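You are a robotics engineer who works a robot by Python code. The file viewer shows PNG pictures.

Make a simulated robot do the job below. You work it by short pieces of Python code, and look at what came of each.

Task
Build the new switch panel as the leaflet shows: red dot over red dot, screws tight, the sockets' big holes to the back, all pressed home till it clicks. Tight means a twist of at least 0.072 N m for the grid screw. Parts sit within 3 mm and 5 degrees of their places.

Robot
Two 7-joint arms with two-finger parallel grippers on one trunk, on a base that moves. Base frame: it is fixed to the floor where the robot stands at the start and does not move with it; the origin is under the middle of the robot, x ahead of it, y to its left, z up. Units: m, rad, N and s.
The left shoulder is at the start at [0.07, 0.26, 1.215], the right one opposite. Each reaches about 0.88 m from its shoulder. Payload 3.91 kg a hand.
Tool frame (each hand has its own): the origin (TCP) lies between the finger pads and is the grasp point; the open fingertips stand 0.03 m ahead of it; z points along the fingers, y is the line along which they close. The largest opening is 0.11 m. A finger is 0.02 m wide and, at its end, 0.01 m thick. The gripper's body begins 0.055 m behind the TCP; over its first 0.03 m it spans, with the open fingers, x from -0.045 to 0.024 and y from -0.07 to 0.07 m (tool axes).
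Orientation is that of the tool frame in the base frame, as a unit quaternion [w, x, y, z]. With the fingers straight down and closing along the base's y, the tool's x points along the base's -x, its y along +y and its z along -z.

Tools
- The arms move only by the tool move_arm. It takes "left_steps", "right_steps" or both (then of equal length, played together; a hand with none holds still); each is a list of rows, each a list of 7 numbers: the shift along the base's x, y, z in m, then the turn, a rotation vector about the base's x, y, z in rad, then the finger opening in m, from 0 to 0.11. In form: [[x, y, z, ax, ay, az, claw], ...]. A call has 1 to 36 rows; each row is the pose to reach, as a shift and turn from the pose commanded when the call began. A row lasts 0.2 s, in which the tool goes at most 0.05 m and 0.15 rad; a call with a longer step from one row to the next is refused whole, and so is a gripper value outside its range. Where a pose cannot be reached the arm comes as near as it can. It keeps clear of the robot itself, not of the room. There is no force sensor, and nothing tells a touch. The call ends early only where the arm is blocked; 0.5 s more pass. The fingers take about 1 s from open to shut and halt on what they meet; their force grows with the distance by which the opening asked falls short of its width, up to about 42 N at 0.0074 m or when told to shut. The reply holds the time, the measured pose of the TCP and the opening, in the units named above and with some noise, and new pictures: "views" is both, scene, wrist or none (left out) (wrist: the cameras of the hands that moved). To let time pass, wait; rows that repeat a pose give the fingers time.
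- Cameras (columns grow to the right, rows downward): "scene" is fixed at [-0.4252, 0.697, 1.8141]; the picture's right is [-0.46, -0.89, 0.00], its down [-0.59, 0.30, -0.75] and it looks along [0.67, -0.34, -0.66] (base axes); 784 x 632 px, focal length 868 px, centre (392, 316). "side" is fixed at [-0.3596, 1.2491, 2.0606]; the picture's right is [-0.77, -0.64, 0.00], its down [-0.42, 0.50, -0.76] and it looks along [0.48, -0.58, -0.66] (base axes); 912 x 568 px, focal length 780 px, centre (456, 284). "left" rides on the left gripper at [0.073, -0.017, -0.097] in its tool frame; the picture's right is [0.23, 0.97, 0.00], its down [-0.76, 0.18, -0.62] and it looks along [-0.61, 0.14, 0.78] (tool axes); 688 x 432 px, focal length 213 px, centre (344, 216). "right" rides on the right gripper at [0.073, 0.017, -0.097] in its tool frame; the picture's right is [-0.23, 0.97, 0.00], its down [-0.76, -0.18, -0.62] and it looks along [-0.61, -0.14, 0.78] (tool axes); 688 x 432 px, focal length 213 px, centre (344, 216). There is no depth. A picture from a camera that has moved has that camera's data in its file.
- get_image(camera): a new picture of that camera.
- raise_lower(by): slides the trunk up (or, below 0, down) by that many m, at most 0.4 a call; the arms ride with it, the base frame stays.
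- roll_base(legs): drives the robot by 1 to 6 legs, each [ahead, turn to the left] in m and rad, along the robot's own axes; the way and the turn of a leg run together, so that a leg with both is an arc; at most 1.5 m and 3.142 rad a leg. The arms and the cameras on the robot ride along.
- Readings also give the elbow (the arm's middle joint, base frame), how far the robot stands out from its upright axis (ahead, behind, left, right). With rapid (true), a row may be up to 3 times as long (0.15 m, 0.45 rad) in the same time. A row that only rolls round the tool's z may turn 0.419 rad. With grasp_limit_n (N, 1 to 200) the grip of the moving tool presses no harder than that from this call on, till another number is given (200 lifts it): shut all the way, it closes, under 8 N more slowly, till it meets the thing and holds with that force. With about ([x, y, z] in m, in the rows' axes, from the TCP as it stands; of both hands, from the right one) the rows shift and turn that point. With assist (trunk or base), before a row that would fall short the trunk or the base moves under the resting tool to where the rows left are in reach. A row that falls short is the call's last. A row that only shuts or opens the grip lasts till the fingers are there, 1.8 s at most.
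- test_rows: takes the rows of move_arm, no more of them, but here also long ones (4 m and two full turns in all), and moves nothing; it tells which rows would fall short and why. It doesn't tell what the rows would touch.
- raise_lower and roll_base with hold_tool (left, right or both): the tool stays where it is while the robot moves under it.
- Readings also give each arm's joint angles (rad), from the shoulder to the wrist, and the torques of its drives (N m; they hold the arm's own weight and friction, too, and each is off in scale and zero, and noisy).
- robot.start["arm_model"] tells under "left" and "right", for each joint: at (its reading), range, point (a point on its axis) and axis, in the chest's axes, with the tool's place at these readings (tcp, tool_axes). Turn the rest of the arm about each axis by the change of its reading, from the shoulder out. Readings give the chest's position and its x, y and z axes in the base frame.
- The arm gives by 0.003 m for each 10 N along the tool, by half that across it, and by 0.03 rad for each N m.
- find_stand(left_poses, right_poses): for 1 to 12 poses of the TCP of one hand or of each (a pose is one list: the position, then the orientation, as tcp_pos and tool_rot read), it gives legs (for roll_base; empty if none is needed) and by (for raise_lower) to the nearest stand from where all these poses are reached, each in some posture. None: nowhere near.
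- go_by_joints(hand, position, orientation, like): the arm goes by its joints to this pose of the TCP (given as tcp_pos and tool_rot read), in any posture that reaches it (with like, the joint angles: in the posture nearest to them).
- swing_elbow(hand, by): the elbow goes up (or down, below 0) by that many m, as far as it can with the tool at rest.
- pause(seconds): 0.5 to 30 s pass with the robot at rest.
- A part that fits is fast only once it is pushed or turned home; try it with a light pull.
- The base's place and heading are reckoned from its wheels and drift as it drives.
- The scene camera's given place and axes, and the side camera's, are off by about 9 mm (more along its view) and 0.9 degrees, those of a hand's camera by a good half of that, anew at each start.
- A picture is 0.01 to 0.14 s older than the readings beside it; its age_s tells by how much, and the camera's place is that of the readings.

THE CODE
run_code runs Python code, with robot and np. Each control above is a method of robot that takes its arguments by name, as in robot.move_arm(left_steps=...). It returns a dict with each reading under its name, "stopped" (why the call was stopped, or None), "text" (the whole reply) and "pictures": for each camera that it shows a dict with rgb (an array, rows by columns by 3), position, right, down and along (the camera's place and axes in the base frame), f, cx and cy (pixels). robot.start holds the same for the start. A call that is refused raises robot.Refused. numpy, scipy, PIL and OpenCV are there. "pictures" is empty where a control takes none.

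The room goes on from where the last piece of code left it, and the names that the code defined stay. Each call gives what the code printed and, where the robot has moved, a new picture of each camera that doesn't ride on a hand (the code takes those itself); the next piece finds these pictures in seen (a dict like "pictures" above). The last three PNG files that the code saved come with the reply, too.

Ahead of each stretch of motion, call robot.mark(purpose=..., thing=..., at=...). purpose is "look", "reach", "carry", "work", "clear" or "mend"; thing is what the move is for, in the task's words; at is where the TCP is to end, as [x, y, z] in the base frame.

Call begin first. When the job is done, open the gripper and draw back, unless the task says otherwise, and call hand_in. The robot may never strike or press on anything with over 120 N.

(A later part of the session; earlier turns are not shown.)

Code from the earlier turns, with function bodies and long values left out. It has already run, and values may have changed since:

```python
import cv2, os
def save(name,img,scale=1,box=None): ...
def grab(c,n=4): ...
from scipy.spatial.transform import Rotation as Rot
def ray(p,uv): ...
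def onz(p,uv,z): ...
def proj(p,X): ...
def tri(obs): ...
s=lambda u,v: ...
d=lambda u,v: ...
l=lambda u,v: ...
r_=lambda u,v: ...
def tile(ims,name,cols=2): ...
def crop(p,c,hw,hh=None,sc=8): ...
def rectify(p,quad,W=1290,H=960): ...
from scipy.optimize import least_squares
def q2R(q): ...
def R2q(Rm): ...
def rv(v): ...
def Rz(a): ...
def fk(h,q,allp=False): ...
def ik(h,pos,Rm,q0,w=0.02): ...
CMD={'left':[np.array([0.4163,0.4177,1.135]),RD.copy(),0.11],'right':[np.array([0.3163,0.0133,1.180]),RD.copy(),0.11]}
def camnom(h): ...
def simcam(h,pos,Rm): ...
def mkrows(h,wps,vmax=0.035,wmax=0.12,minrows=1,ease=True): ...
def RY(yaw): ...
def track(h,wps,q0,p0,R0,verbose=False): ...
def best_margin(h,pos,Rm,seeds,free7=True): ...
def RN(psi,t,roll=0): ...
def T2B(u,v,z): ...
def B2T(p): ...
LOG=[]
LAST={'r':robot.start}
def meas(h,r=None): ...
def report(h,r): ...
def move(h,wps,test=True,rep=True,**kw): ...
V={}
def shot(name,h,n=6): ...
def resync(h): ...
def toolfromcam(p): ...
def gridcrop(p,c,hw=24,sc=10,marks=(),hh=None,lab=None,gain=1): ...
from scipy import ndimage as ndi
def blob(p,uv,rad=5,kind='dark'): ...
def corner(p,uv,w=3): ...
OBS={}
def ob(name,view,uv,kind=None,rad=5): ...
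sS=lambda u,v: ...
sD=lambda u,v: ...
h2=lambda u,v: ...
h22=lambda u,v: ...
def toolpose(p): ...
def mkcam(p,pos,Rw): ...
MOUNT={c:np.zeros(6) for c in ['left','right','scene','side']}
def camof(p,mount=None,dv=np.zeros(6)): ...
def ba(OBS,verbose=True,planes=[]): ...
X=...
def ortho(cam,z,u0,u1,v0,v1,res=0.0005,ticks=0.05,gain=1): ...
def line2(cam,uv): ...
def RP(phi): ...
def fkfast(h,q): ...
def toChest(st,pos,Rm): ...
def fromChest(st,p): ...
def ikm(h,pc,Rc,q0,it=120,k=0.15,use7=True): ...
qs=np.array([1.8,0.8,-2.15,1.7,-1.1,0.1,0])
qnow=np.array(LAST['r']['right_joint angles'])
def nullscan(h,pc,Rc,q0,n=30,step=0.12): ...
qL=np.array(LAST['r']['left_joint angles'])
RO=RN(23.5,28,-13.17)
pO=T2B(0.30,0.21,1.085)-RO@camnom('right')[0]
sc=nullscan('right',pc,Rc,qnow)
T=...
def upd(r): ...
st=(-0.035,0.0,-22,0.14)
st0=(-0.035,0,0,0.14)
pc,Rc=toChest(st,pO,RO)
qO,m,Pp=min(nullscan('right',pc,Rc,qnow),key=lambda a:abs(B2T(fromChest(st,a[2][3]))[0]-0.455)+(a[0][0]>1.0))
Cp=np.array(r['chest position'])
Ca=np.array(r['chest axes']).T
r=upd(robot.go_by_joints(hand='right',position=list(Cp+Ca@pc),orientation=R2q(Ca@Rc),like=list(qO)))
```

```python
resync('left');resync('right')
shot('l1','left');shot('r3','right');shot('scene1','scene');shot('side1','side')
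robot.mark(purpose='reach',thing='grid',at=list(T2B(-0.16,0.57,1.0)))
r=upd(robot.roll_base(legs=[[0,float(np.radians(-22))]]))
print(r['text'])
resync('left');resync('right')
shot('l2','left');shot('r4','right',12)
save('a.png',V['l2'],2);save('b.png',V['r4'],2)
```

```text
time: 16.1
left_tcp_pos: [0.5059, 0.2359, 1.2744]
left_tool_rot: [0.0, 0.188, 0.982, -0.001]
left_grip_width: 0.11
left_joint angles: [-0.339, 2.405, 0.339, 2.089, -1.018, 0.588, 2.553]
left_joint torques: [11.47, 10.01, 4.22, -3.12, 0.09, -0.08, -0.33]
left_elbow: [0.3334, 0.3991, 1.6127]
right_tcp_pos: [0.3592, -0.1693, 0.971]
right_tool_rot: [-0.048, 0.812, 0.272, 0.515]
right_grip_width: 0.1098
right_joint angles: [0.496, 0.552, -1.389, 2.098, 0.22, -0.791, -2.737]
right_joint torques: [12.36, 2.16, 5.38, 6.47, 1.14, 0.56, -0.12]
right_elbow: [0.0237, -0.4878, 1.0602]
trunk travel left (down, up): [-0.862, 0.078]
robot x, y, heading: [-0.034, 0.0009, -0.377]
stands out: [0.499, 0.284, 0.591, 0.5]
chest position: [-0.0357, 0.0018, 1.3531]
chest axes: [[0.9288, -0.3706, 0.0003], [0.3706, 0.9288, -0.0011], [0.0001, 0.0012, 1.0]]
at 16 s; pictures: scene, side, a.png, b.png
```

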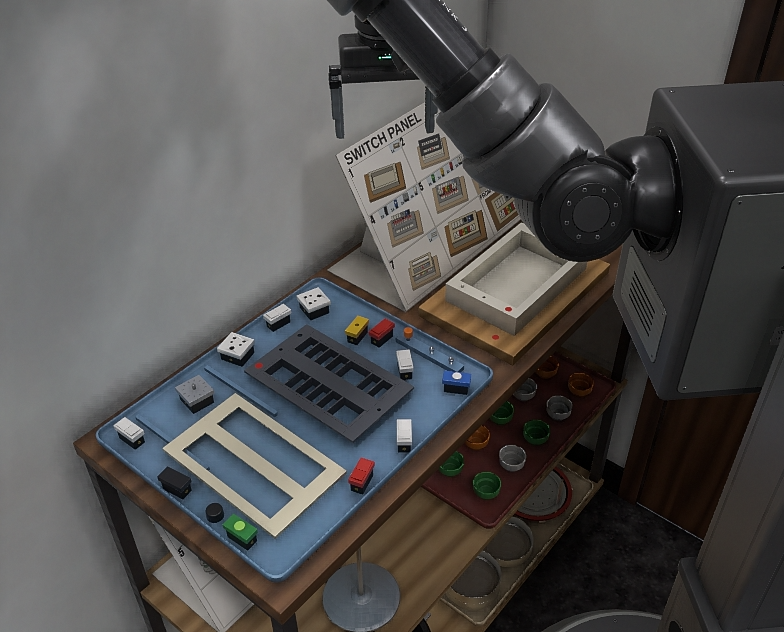

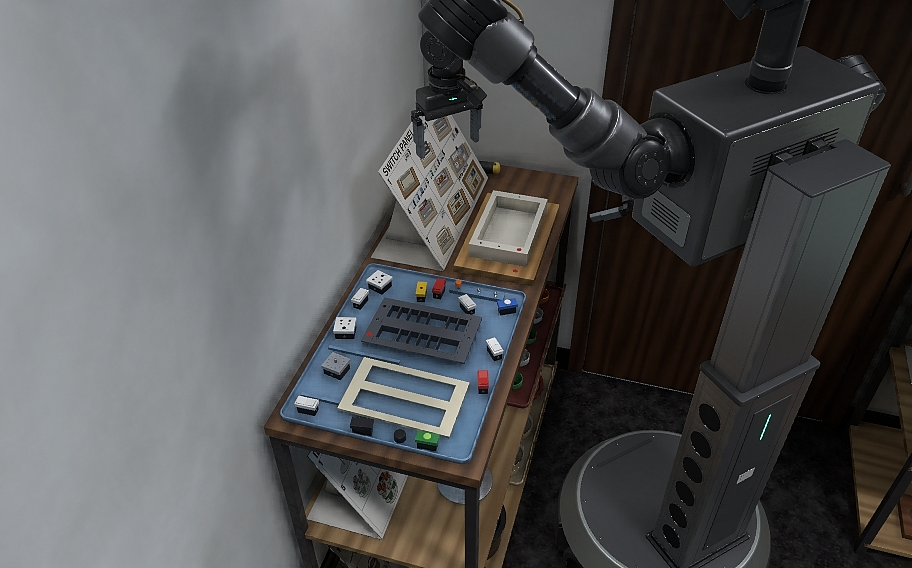

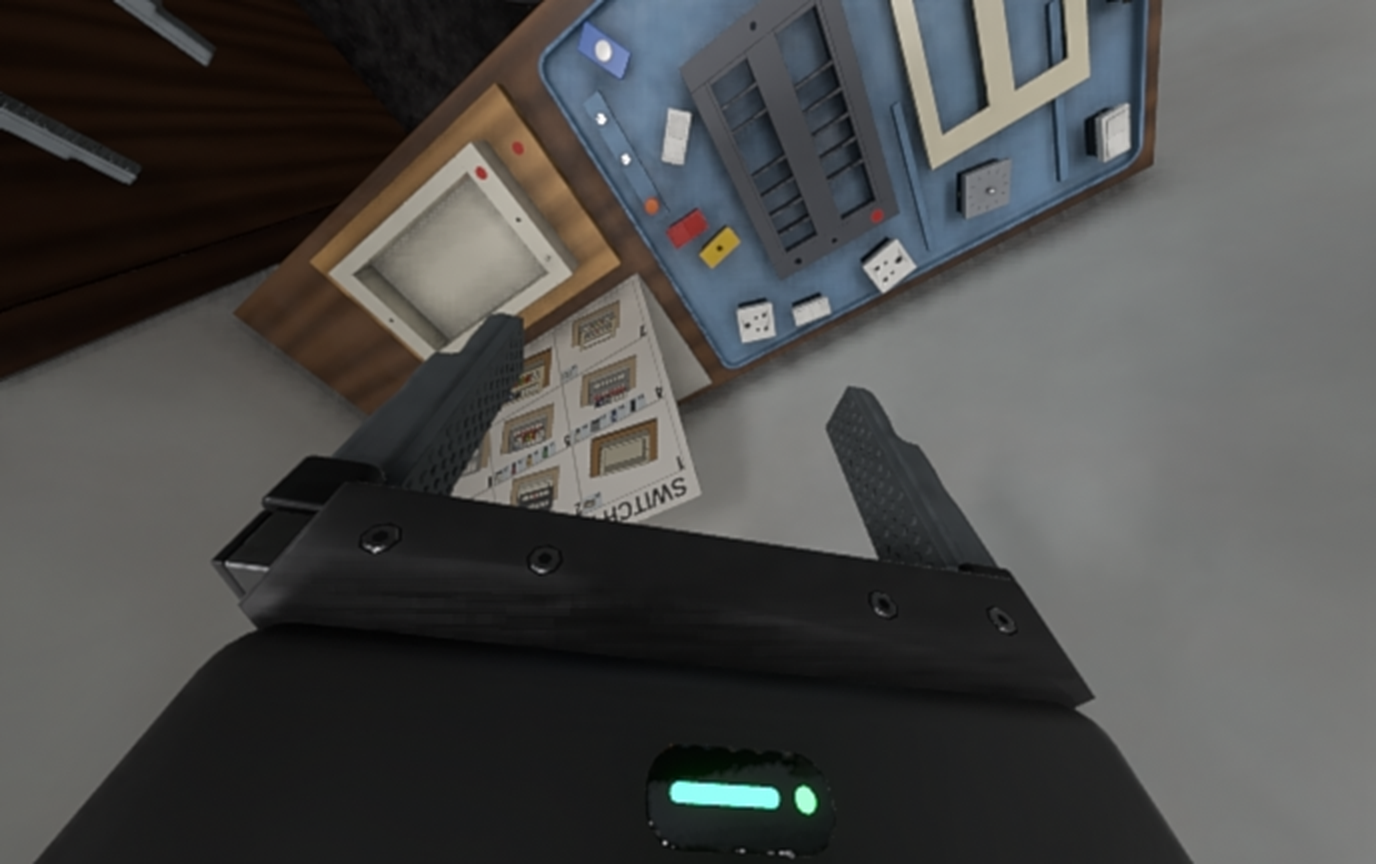

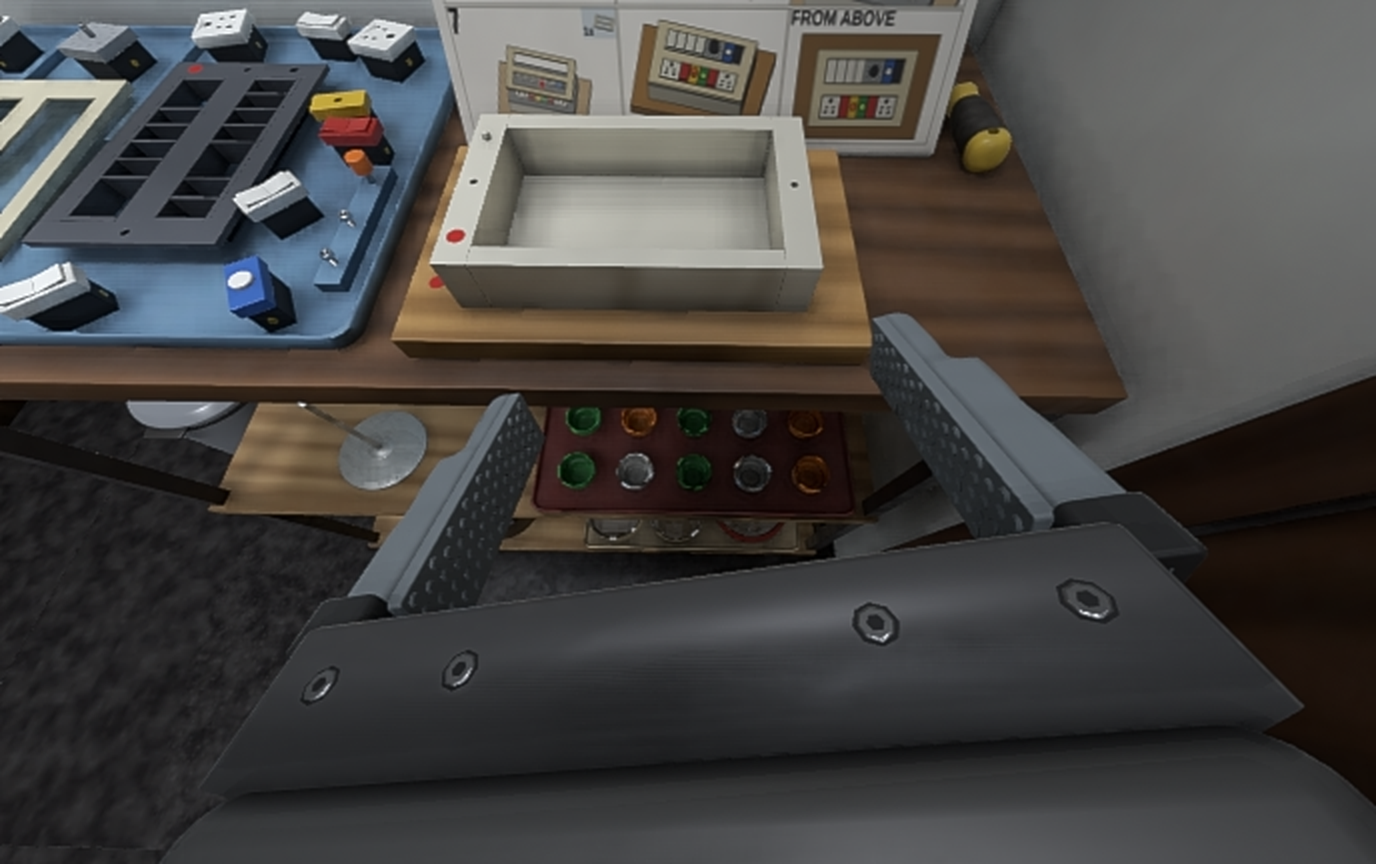

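```python
shot('scene2','scene');shot('side2','side')
st=(-0.0357,0.0018,np.degrees(np.arctan2(-0.3706,0.9288)),0.138)
pG=T2B(-0.158,0.588,0.99); RG=RP(0)
pc,Rc=toChest(st,pG,RG); qn,m,e,Pp=ikm('left',pc,Rc,np.r_[qs[:6],-1.9]); print(qn,m)
qL=np.array(LAST['r']['left_joint angles'])
for t in np.linspace(0,1,7):
    T,Rt,J,Pp=fkfast('left',qL+(qn-qL)*t); print(round(t,2),B2T(fromChest(st,T)),B2T(fromChest(st,Pp[3])))
robot.mark(purpose='reach',thing='grid',at=list(pG))
r=upd(robot.go_by_joints(hand='left',position=list(pG),orientation=R2q(RG),like=list(qn)))
CMD['left']=[pG,RG,0.11]; report('left',r); print(B2T(r['left_elbow']))
shot('l3','left',10); save('a.png',V['l3'],2)
```

```text
[ 1.5662  1.4637 -1.9507  1.9659 -1.2137 -0.1451 -1.8757] 0.25233976747801545
0.0 [-0.014   0.5579  1.2761] [-0.2354  0.4634  1.6144]
0.17 [-0.1209  0.6076  1.2701] [-0.3319  0.437   1.5886]
0.33 [-0.201   0.6185  1.219 ] [-0.4024  0.422   1.5309]
0.5 [-0.2315  0.6078  1.1413] [-0.4379  0.4248  1.4585]
0.67 [-0.2178  0.5907  1.0657] [-0.4375  0.4458  1.3921]
0.83 [-0.1843  0.5799  1.0125] [-0.4083  0.4793  1.3495]
1.0 [-0.158  0.588  0.99 ] [-0.363   0.5153  1.3415]
left t 21.2 stop None pos [0.4758 0.3815 0.9894] err mm [-0.4  2.1 -0.6] rot err mrad [ 0.   0.  -4.3] grip 0.11 q [1.377, 1.475, -1.74, 1.963, -1.241, -0.155, -1.89]
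[-0.3649  0.5092  1.3357]
at 21 s; pictures: scene, side, a.png
```

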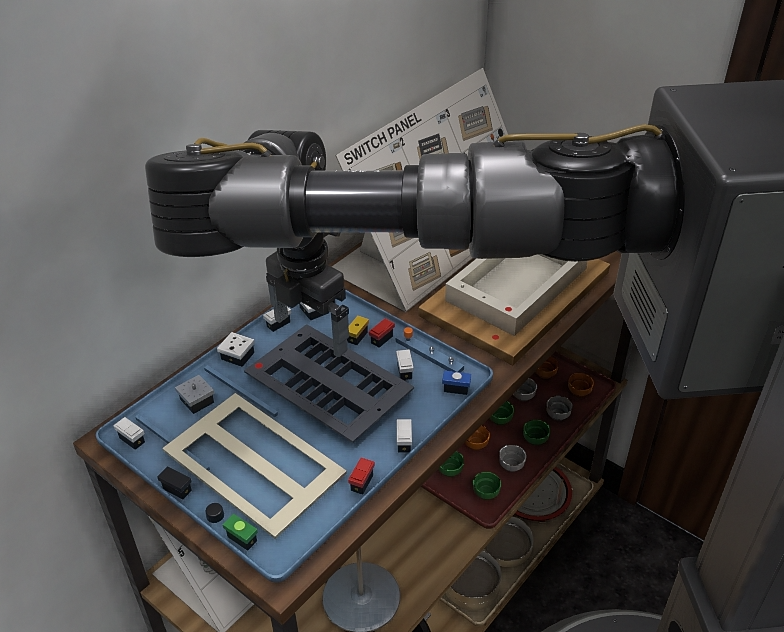

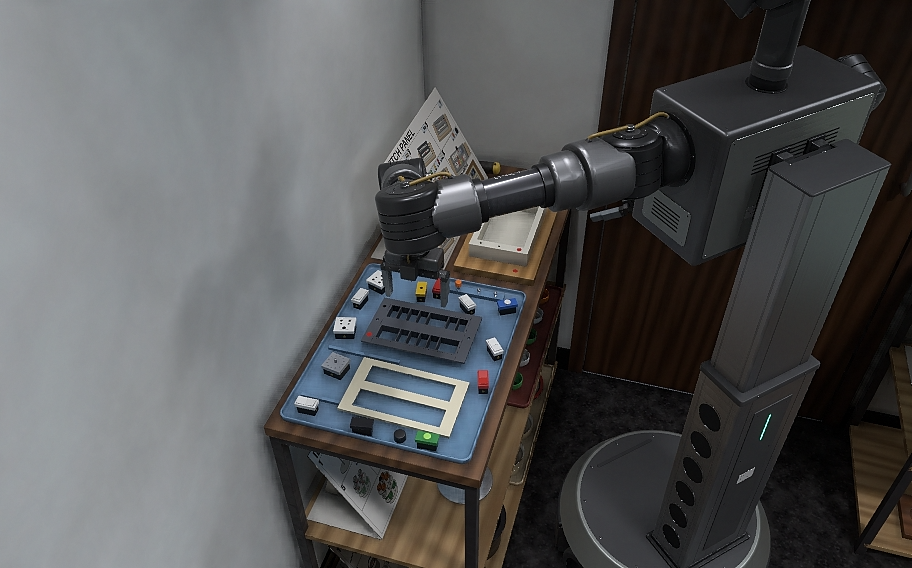

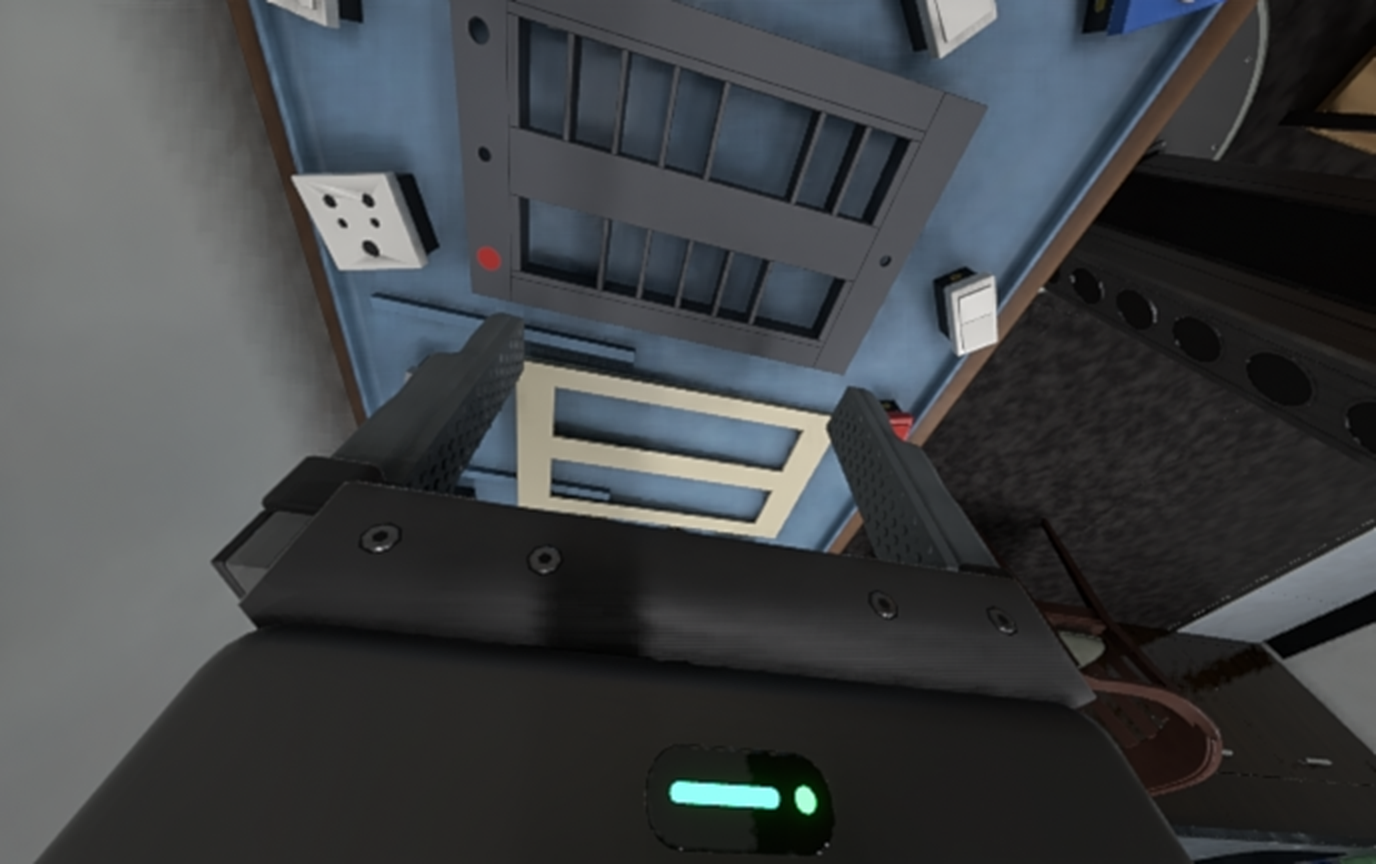

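```python
EP={'left0':0,'right0':0,'r1':0,'r2':0,'l1':1,'r3':1}
EPO={0:np.zeros(3),1:np.zeros(3)}
DV={}
for k in V: V[k]['name']=k
def camof(p,mount=None,dv=None,epo=None):
    m=MOUNT[p['cam']] if mount is None else mount
    if p['cam'] in('left','right'):
        if 'tp' not in p: p['tp']=toolpose(p)
        if dv is None: dv=np.zeros(6)
        a,Ra=p['tp']; a=a+dv[:3]; Ra=rv(dv[3:])@Ra
        e=EP.get(p.get('name'))
        if e is not None:
            o=(epo or EPO)[e]; Re=rv([0,0,o[2]]); a=Re@a+[o[0],o[1],0]; Ra=Re@Ra
        t,Rc=camnom(p['cam']); c=mkcam(p,a+Ra@(t+m[:3]),Ra@rv(m[3:])@Rc); c['tool']=(a,Ra); return c
    Rw=Rot.from_matrix(np.array([p['right'],p['down'],p['along']]).T).as_matrix()
    return mkcam(p,p['position']+m[:3],rv(m[3:])@Rw)
def toolcam(h,p=None,m=None):
    m=MOUNT[h] if m is None else m
    t,Rc=camnom(h); return mkcam(p or V[h+'0'],t+m[:3],rv(m[3:])@Rc)
KIND={'gdot':('red',0.0065),'bdot':('red',0.0065),'wdot':('red',0.0065),'ghN':('dark',0.003),'ghF':('dark',0.003),'ghP':('dark',0.004),'hL':('dark',0.003),'hR':('dark',0.003),'yel':('dark',0.004),'blue':('lime',0.008)}
def autoobs(view,names,guess=None):
    c=camof(V[view]); new=[]
    for n in names:
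        uv=proj(c,X[n]); 
        if guess and n in guess: uv=np.array(guess[n],float)
        kind,rad=KIND[n]
        rp=max(np.linalg.norm(proj(c,X[n]+rad*np.array([np.cos(a),np.sin(a),0]))-proj(c,X[n])) for a in np.arange(0,3.2,.4))
        rp=int(np.ceil(rp+1.8))
        try:
            uv=blob(V[view],uv,rp+2,kind); OBS[(n,view)]=blob(V[view],uv,rp,kind); new.append((n,view))
        except Exception as e: print('fail',n,view)
    return new
new=[]
new+=autoobs('l2',['gdot','bdot','wdot','ghN','ghF','ghP','hL','hR','yel','blue'],dict(gdot=h2(877,216),bdot=h2(481,173),wdot=h2(518,148),ghN=h2(753,26),ghF=h2(834,240),ghP=h2(798,260),hL=h2(518,220),hR=h2(391,320),yel=h2(720,247),blue=h2(603,50)))
new+=autoobs('r4',['gdot','bdot','wdot','ghN','hL','hR','blue'],dict(gdot=h2(195,69),bdot=h2(456,236),wdot=h2(436,283),ghN=h2(125,232),hL=h2(473,182),hR=h2(794,185),blue=h2(239,280)))
new+=autoobs('l3',['gdot','ghN','ghF','ghP'],dict(gdot=h2(489,258),ghN=h2(885,261),ghF=h2(484,154),ghP=h2(478,30)))
new+=autoobs('l1',['gdot','bdot','wdot','ghN','ghF','ghP','hL','blue'])
new+=autoobs('r3',['gdot','bdot','wdot','ghN','hL','hR','blue'])
new+=autoobs('scene2',['gdot','bdot','wdot','ghN','ghF','ghP','hL'])
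new+=autoobs('side2',['gdot','bdot','wdot','hL','hR'])
tile([gridcrop(V[v],OBS[(n,v)],10,7,[OBS[(n,v)]],lab=n+' '+v) for n,v in new],'a.png',10)
save('b.png',V['l1'],1.5);save('c.png',V['r3'],1.5)
```

```text
at 21 s; pictures: a.png, b.png, c.png
```

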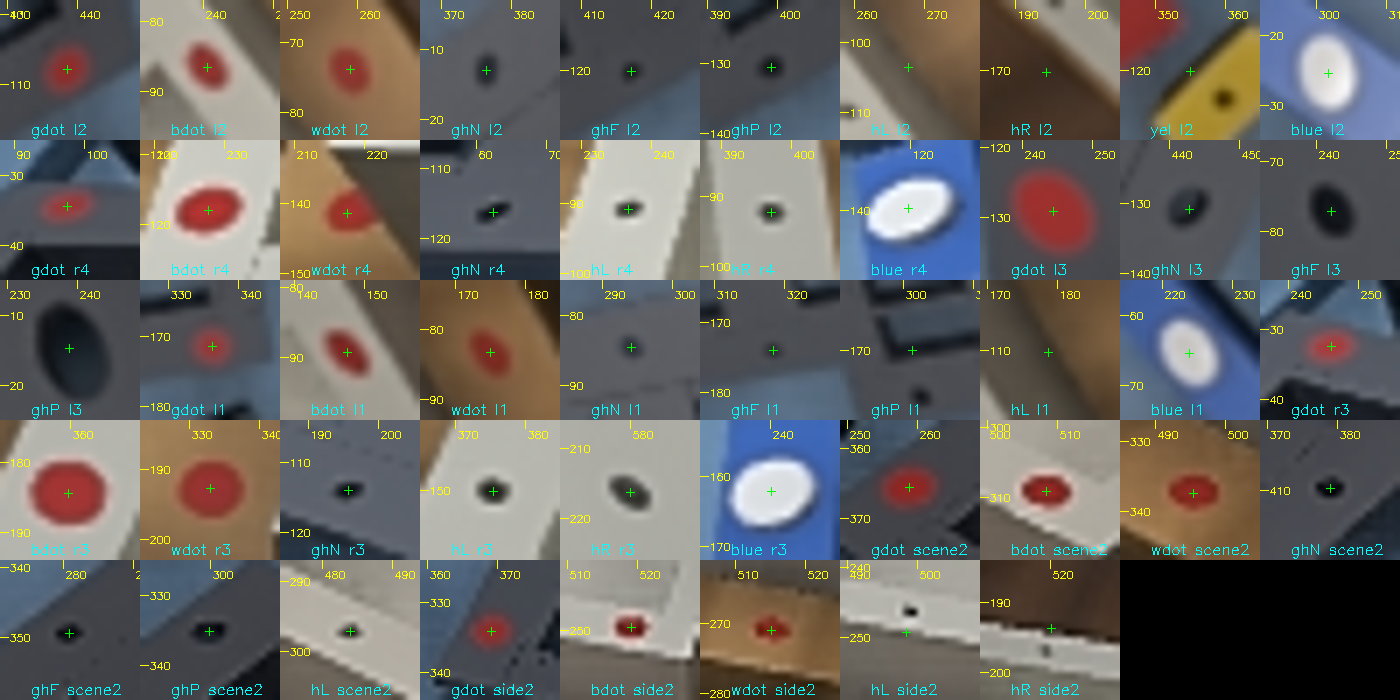

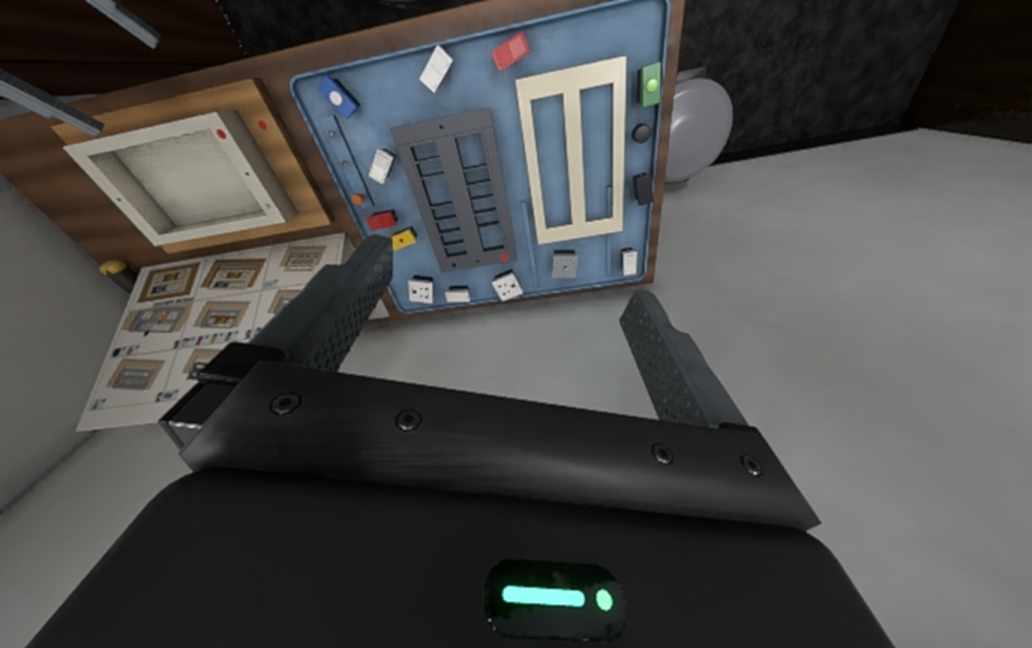

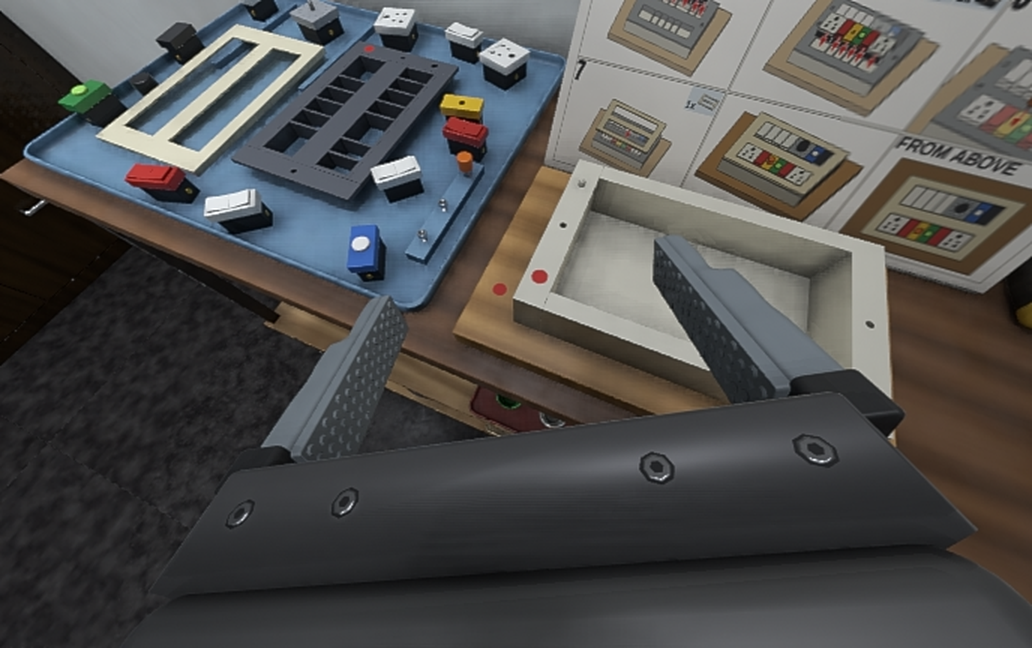

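```python
for k in [('hL','side2'),('hR','side2'),('wdot','r4')]: OBS.pop(k)
ob('hL','l2',h2(518,220),'dark',3);ob('hR','l2',h2(391,320),'dark',3);ob('yel','l2',h2(720,247),'dark',4)
ob('ghP','l1',(301.3,176.6),'dark',3);ob('hL','l1',(247/1.5,174/1.5),'dark',3);ob('hR','l1',(119/1.5,200/1.5),'dark',3);ob('hR','side2',(518.6,196.8),'dark',2)
print([OBS[k] for k in [('hL','l2'),('hR','l2'),('yel','l2'),('ghP','l1'),('hL','l1'),('hR','l1'),('hR','side2')]])
FING=[('left',-1,1,(261.7,159.3)),('left',-1,-1,(262,184.3)),('left',1,1,(423.7,193)),('left',1,-1,(412.8,214)),('right',-1,1,(259.8,196.5)),('right',1,1,(436.2,159.3)),('right',1,-1,(435,187.3))]
def ba(OBS,planes=[],verbose=True):
    names=sorted({n for n,v in OBS}); views=sorted({v for n,v in OBS}); cams=list(MOUNT)
    hv=[v for v in views if V[v]['cam'] in('left','right')]
    X0=[X[n] if n in X else tri([(camof(V[v]),uv) for (n2,v),uv in OBS.items() if n2==n])[0] for n in names]
    x0=np.r_[np.concatenate([MOUNT[c] for c in cams]),EPO[0],EPO[1],0.0095,0.03,np.zeros(6*len(hv)),np.ravel(X0)]
    def un(x):
        M={c:x[6*i:6*i+6] for i,c in enumerate(cams)}; dv={v:x[32+6*i:38+6*i] for i,v in enumerate(hv)}
        return M,{0:x[24:27],1:x[27:30]},x[30:32],dv,dict(zip(names,x[32+6*len(hv):].reshape(-1,3)))
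    def f(x):
        M,E,F,dv,Xx=un(x); C={v:camof(V[v],M[V[v]['cam']],dv.get(v),E) for v in views}; r=[]
        for (n,v),uv in OBS.items():
            sg=0.6 if (n[0] in 'cg' and n[1].isdigit()) or n[:2] in('bB','bF') or n in('blue','green') else 0.15
            r+=list((proj(C[v],Xx[n])-uv)/sg)
        for h,sy,sx,uv in FING: r+=list((proj(toolcam(h,m=M[h]),[sx*F[0],sy*0.055,F[1]])-uv)/0.6)
        r+=[(F[0]-.0095)/.001,(F[1]-.03)/.0007]
        for c in cams:
            k=1 if c in('scene','side') else .55
            r+=list(M[c][:3]/(.007*k))+list(M[c][3:]/(.011*k))
        for v in hv: r+=list(dv[v][:3]/.0006)+list(dv[v][3:]/.0012)
        r+=list(E[0]/[.005,.005,.01])+list(E[1]/[.005,.005,.01])
        for pl in planes:
            z=np.array([Xx[n][2] for n in pl]); r+=list((z-z.mean())/.0002)
        return np.array(r)
    res=least_squares(f,x0,loss='soft_l1',x_scale=0.001)
    M,E,F,dv,Xx=un(res.x); cov=np.linalg.inv(res.jac.T@res.jac); sd=np.sqrt(np.diag(cov))
    if verbose:
        for i,c in enumerate(cams): print(c,M[c]*1e3,'sd',np.round(sd[6*i:6*i+6]*1e3,1))
        print('epochs',E[0]*1e3,E[1]*1e3,'finger',F*1e3)
        for v in hv: print(v,np.round(dv[v]*1e3,2))
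        print('rms',np.sqrt(np.mean(res.fun[:2*len(OBS)]**2)),'fing',np.round(res.fun[2*len(OBS):2*len(OBS)+2*len(FING)],1))
        for k,e in zip(OBS,res.fun[:2*len(OBS)].reshape(-1,2)):
            if np.abs(e).max()>2.5: print(k,e)
    return M,E,F,dv,Xx
PL=[['bdot','hL','hR','bBL','bBR','bFL'],['gdot','ghN','ghF','ghP','g1','g2','g3','g4']]
M,E,F,dv,X=ba(OBS,PL)
for n in X: print(n,X[n],B2T(X[n]))
```

```text
[array([259.2028, 110.0207]), array([195.7802, 160.1972]), array([359.8418, 124.2016]), array([302.6579, 176.8171]), array([164.8613, 115.9631]), array([ 79.3434, 133.0553]), array([519.3833, 196.9416])]
left [ 1.9257 -0.0467  0.7578  3.034   1.4026  0.6575] sd [0.4 0.3 0.7 1.2 1.5 1.4]
right [-2.0887 -1.2982 11.4064  2.2117  1.8449  2.8622] sd [0.4 0.3 0.7 1.1 1.2 1.3]
scene [ -5.8796   6.4125  11.2215   4.641  -11.6121  -3.4962] sd [2.1 2.1 2.4 1.2 1.7 1.6]
side [-3.1447 -1.0272 -1.8587 11.1399 -2.23   -1.2964] sd [3.7 2.6 3.7 1.6 2.3 1.7]
epochs [0.0535 0.4364 1.0936] [-0.2482  0.1156  1.4294] finger [ 9.4239 30.3202]
l1 [ 0.06  0.07 -0.1   0.71 -0.03  0.15]
l2 [-0.01  0.09 -0.1  -0.22 -0.05 -0.74]
l3 [ 0.22 -0.52 -0.25  0.05 -0.24  1.7 ]
left0 [-0.64 -0.35  0.1  -0.35  0.26 -0.5 ]
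r1 [ 0.58  0.14 -0.15  0.48  0.   -0.94]
r2 [ 0.2  -0.14 -0.14  0.63 -0.11 -0.02]
r3 [-0.07 -0.07  0.1  -0.75  0.76 -0.02]
r4 [-0.14  0.3   0.2  -1.19 -0.16  0.1 ]
right0 [-0.17  0.36  0.33  0.01  0.94  0.47]
rms 0.5182140590072785 fing [ 0.3 -0.2  0.1  0.8  0.2  0.5 -0.7  0.1  0.5 -0.  -0.6  0.5 -0.1  0.1]
('g3', 'left0') [-2.6663  0.5837]
bBL [0.5692 0.0929 0.8821] [0.1418 0.559  0.8821]
bBR [ 0.661  -0.1233  0.8821] [0.3767 0.557  0.8821]
bFL [0.4353 0.0362 0.8821] [0.1404 0.4136 0.8821]
bdot [0.4603 0.0352 0.8822] [0.1513 0.4362 0.8822]
blue [0.3888 0.1755 0.8546] [-0.0059  0.4265  0.8546]
c1 [0.5312 0.4934 0.8399] [-0.2407  0.6839  0.8399]
c2 [0.3165 0.4025 0.8292] [-0.2429  0.4507  0.8292]
c3 [0.2596 0.5361 0.8295] [-0.3881  0.4518  0.8295]
c4 [0.4751 0.6281 0.839 ] [-0.3866  0.6862  0.839 ]
g1 [0.6259 0.3326 0.842 ] [-0.0554  0.7067  0.842 ]
g2 [0.4102 0.2409 0.8418] [-0.0574  0.4722  0.8418]
g3 [0.3539 0.3739 0.842 ] [-0.2018  0.4737  0.842 ]
g4 [0.5701 0.4651 0.842 ] [-0.1992  0.7083  0.842 ]
gdot [0.5691 0.4409 0.8422] [-0.1774  0.6977  0.8422]
ghF [0.5883 0.395  0.8421] [-0.1276  0.697   0.8421]
ghN [0.3919 0.3117 0.842 ] [-0.1296  0.4837  0.842 ]
ghP [0.6061 0.3536 0.8421] [-0.0826  0.6968  0.8421]
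green [0.2806 0.5754 0.8542] [-0.4158  0.4868  0.8542]
hL [0.5062 0.0547 0.882 ] [0.1517 0.4861 0.882 ]
hR [ 0.5896 -0.1421  0.8821] [0.3654 0.484  0.8821]
wdot [0.4474 0.0657 0.8423] [0.1181 0.4365 0.8423]
yel [0.5745 0.2616 0.852 ] [-0.0108  0.6312  0.852 ]
at 21 s; pictures: none, as the robot has not moved
```

```python
for c in M: MOUNT[c]=M[c].copy()
EPO.update(E); DV.update(dv)
def frame(p0,p1,z=None):
    p0=np.array(p0);p1=np.array(p1);d=p1-p0;a=np.arctan2(d[1],d[0]);c=(p0+p1)/2
    return c,rv([0,0,a])
GT=frame(X['ghF'],X['ghN']); BX=frame(X['hL'],X['hR'])
print(np.linalg.norm(X['ghF']-X['ghN']),np.linalg.norm(X['hL']-X['hR']))
for n in ['gdot','ghP','g1','g2','g3','g4']: print(n,GT[1].T@(X[n]-GT[0])*1e3)
for n in ['bdot','bBL','bBR','bFL']: print(n,BX[1].T@(X[n]-BX[0])*1e3)
def orthoF(cam,F,z,x0,x1,y0,y1,res=0.00025,ticks=0.01,gain=1,plane='xy'):
    xs=np.arange(x0,x1,res)+res/2; ys=np.arange(y1,y0,-res)-res/2
    A,B=np.meshgrid(xs,ys); Z=np.full_like(A,z)
    loc={'xy':[A,B,Z],'xz':[A,Z,B],'yz':[Z,A,B]}[plane]
    Pts=np.stack(loc,-1)@F[1].T+F[0]
    uv=proj(cam,Pts).astype(np.float32)-.5
    im=cv2.remap(cam['rgb'],uv[...,0],uv[...,1],cv2.INTER_CUBIC)
    if gain!=1: im=(255*(im/255.)**(1/gain)).astype(np.uint8)
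    if ticks:
        for u in np.arange(np.ceil(x0/ticks)*ticks,x1,ticks):
            x=int(round((u-x0)/res)); cv2.line(im,(x,0),(x,10),(255,255,0),1); cv2.putText(im,'%.0f'%(u*1e3),(x+2,20),0,0.35,(255,255,0),1)
        for v in np.arange(np.ceil(y0/ticks)*ticks,y1,ticks):
            y=int(round((y1-v)/res)); cv2.line(im,(0,y),(10,y),(255,255,0),1); cv2.putText(im,'%.0f'%(v*1e3),(11,y+4),0,0.35,(255,255,0),1)
    return im
def cam_(k): return camof(V[k],dv=DV.get(k))
im=orthoF(cam_('l3'),GT,0,-0.125,0.125,-0.08,0.08,0.0002,gain=1.6); save('a.png',im)
im0=orthoF(cam_('l3'),GT,0,-0.125,0.125,-0.08,0.08,0.0001,ticks=0).mean(2)
def edges1d(prof,x0,res,th=0.25,sig=3):
    g=ndi.gaussian_filter1d(prof.astype(float),sig,order=1); a=np.abs(g); out=[]
    for i in range(1,len(a)-1):
        if a[i]>a[i-1] and a[i]>=a[i+1] and a[i]>th: out.append((round((x0+(i+.5)*res)*1e3,1),round(g[i],2)))
    return out
print('front row',edges1d(im0[1020:1200].mean(0),-0.125,1e-4,0.5))
print('back row',edges1d(im0[400:560].mean(0),-0.125,1e-4,0.5))
print('col',edges1d(im0[::-1,1250+250:1250+400].mean(1),-0.08,1e-4,0.4))
tile([gridcrop(V['r4'],(90,90),90,7,hh=45,gain=1.6),gridcrop(V['r3'],(210,100),90,7,hh=45,gain=1.6)],'b.png',1)
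```

```text
0.21331117900954796 0.21367013826829767
gdot [-106.8935  -49.7923    0.2235]
ghP [-106.8877   45.049     0.0408]
g1 [-116.996    72.1145   -0.0007]
g2 [117.4745  72.334   -0.22  ]
g3 [117.3099 -72.0991   0.0241]
g4 [-117.2692  -71.6598   -0.0074]
bdot [-106.796   -49.8761    0.207 ]
bBL [-117.4994   72.8659    0.0221]
bBR [117.4118  73.1057   0.049 ]
bFL [-117.5278  -72.5331    0.0749]
front row [(-90.2, np.float64(-2.85)), (-85.3, np.float64(3.3)), (-46.8, np.float64(0.93)), (-44.9, np.float64(-2.04)), (-42.9, np.float64(2.15)), (-23.9, np.float64(1.23)), (-22.2, np.float64(-1.17)), (-3.0, np.float64(-0.74)), (-1.2, np.float64(2.28)), (0.7, np.float64(-0.8)), (18.9, np.float64(-1.55)), (21.4, np.float64(2.93)), (23.7, np.float64(-1.58)), (40.2, np.float64(-1.54)), (44.3, np.float64(2.74)), (83.0, np.float64(-2.31)), (89.9, np.float64(3.19)), (94.0, np.float64(-0.87)), (95.8, np.float64(0.93)), (117.2, np.float64(1.17))]
back row [(-117.7, np.float64(-1.02)), (-95.9, np.float64(-1.22)), (-94.9, np.float64(1.06)), (-90.5, np.float64(-3.79)), (-85.7, np.float64(3.52)), (-69.5, np.float64(0.58)), (-67.5, np.float64(-2.91)), (-64.2, np.float64(3.63)), (-46.5, np.float64(0.73)), (-44.8, np.float64(-2.72)), (-42.9, np.float64(3.35)), (-27.0, np.float64(-0.52)), (-24.1, np.float64(1.92)), (-22.2, np.float64(-1.47)), (-20.9, np.float64(0.71)), (-3.0, np.float64(-0.84)), (-1.3, np.float64(3.26)), (0.5, np.float64(-0.66)), (40.3, np.float64(-2.26)), (44.3, np.float64(3.64)), (46.6, np.float64(-1.59)), (61.7, np.float64(-2.72)), (67.0, np.float64(3.71)), (69.4, np.float64(-1.3)), (82.9, np.float64(-2.82)), (90.0, np.float64(3.51)), (94.1, np.float64(-0.94)), (95.7, np.float64(1.0)), (117.2, np.float64(1.03))]
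col [(-72.7, np.float64(-0.97)), (-58.1, np.float64(-0.52)), (-56.2, np.float64(0.7)), (-53.2, np.float64(-2.49)), (-46.6, np.float64(1.56)), (-14.2, np.float64(1.8)), (14.5, np.float64(-3.95)), (16.5, np.float64(2.37)), (48.0, np.float64(-0.5)), (49.3, np.float64(-0.54)), (51.8, np.float64(-0.63)), (53.5, np.float64(4.19)), (56.8, np.float64(-2.23)), (57.9, np.float64(2.28)), (72.2, np.float64(-1.83)), (73.4, np.float64(0.54))]
at 21 s; pictures: a.png, b.png
```

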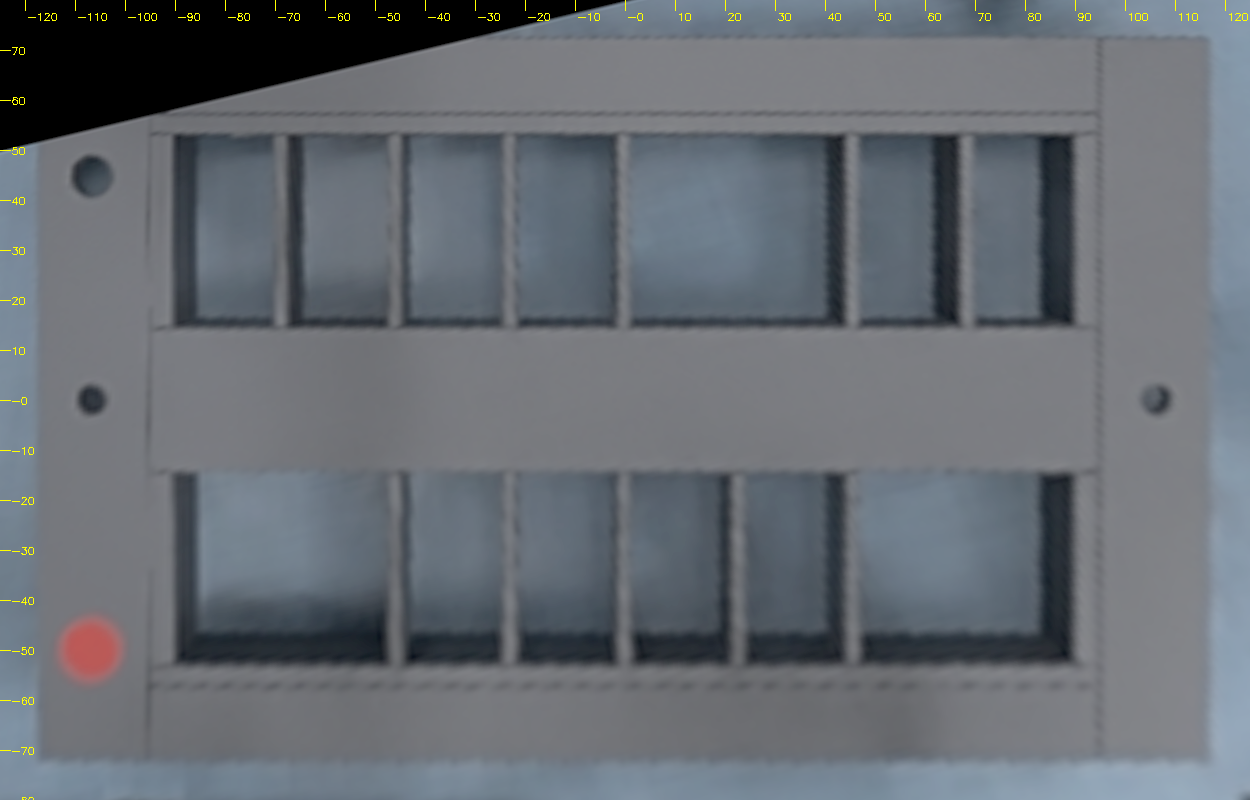

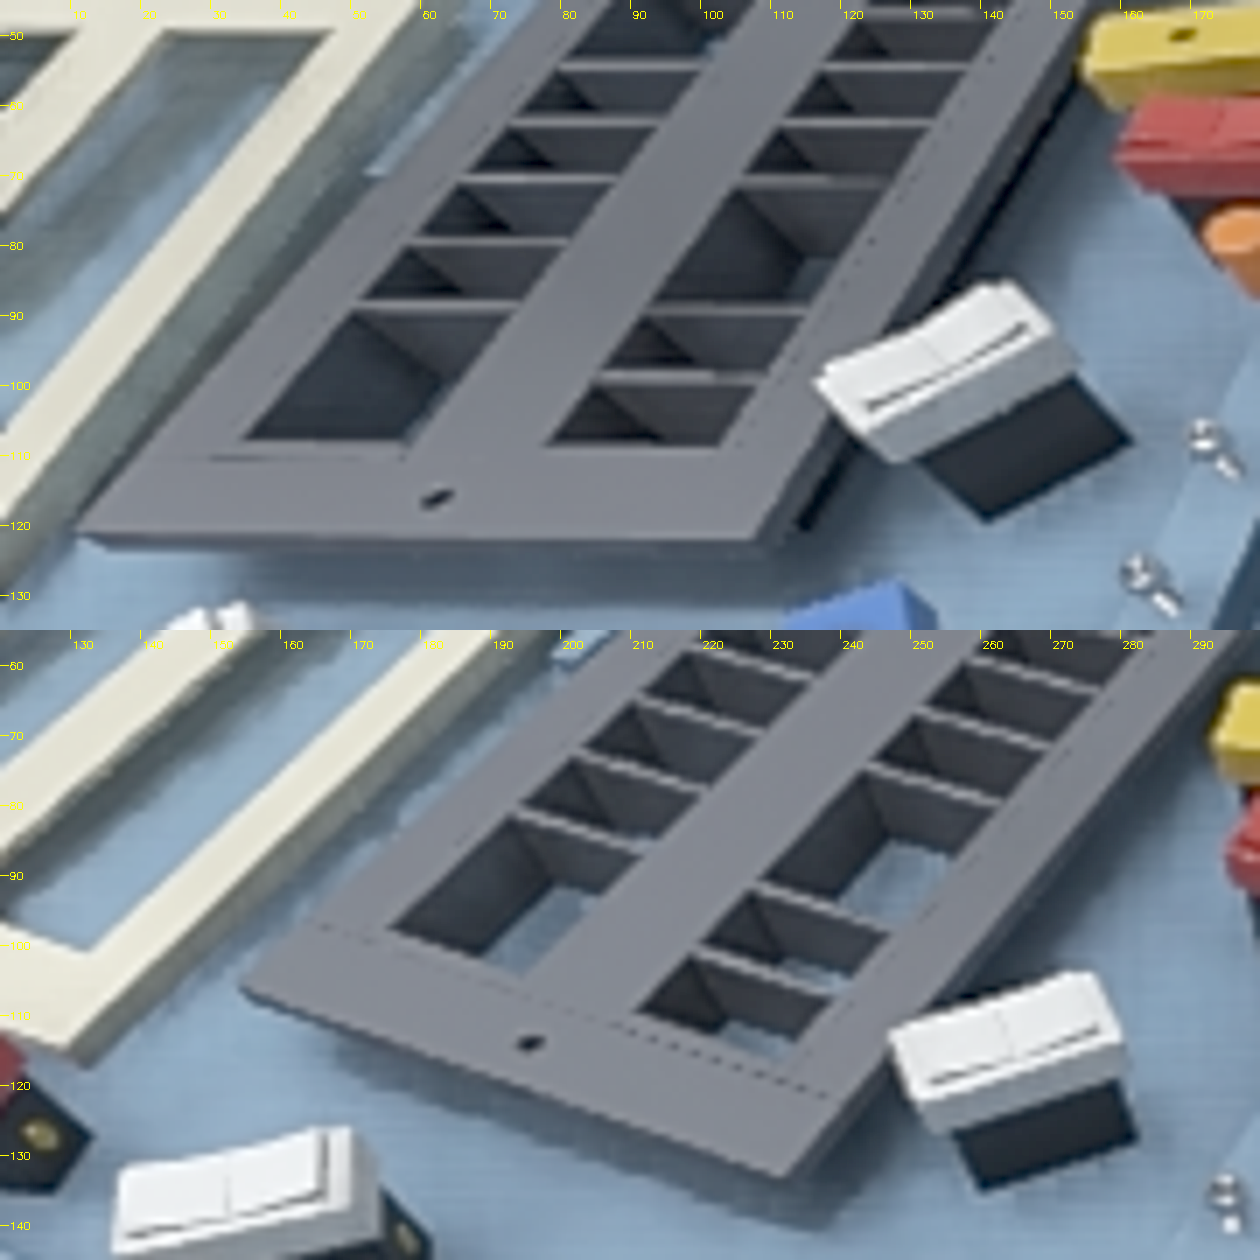

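```python
_shot=shot
def shot(name,h,n=6,rep=True):
    p=_shot(name,h,n); p['name']=name
    if h=='left':
        p['tp']=toolpose(p); p['tq']=np.array(LAST['r']['left_joint torques'])
        if rep: print(name,'tool-cmd mm',np.round((p['tp'][0]-CMD[h][0])*1e3,2),'mrad',np.round(Rot.from_matrix(p['tp'][1]@CMD[h][1].T).as_rotvec()*1e3,1),'meas-cam',np.round((p['meas'][0]-toolfromcam(p)[0])*1e3,2))
    return p
def FR(F,phi=0):  # tool rotation with tool x at angle phi in frame F
    return F[1]@Rz(phi)@np.diag([1.,-1,-1])
def FP(F,x,y,z): return F[0]+F[1]@np.array([x,y,z])
print(np.round((V['l3']['tp'][0]-CMD['left'][0])*1e3,2))
Rg=FR(GT,90); print(Rot.from_matrix(Rg@RP(0).T).as_rotvec())
pg=FP(GT,0,-0.028,0.016)
robot.mark(purpose='reach',thing='grid',at=list(pg))
r=move('left',[(pg+[0,0,0.04],Rg,0.11,0.03),(pg+[0,0,0.024],Rg,0.11,0.016)])
p=shot('l4','left',8); save('a.png',p,2)
```

```text
[ 0.73  1.2  -0.4 ]
[ 0.      0.     -0.0091]
left t 22.7 stop None pos [0.4785 0.3793 0.8812] err mm [-0.7  0.2 -0.8] rot err mrad [2.2 3.3 0.4] grip 0.11 q [1.127, 1.332, -1.833, 1.749, -0.901, -0.213, -2.004]
l4 tool-cmd mm [-0.74 -0.26 -0.92] mrad [0.1 1.8 0.8] meas-cam [0.17 0.87 0.21]
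at 23 s; pictures: scene, side, a.png
```

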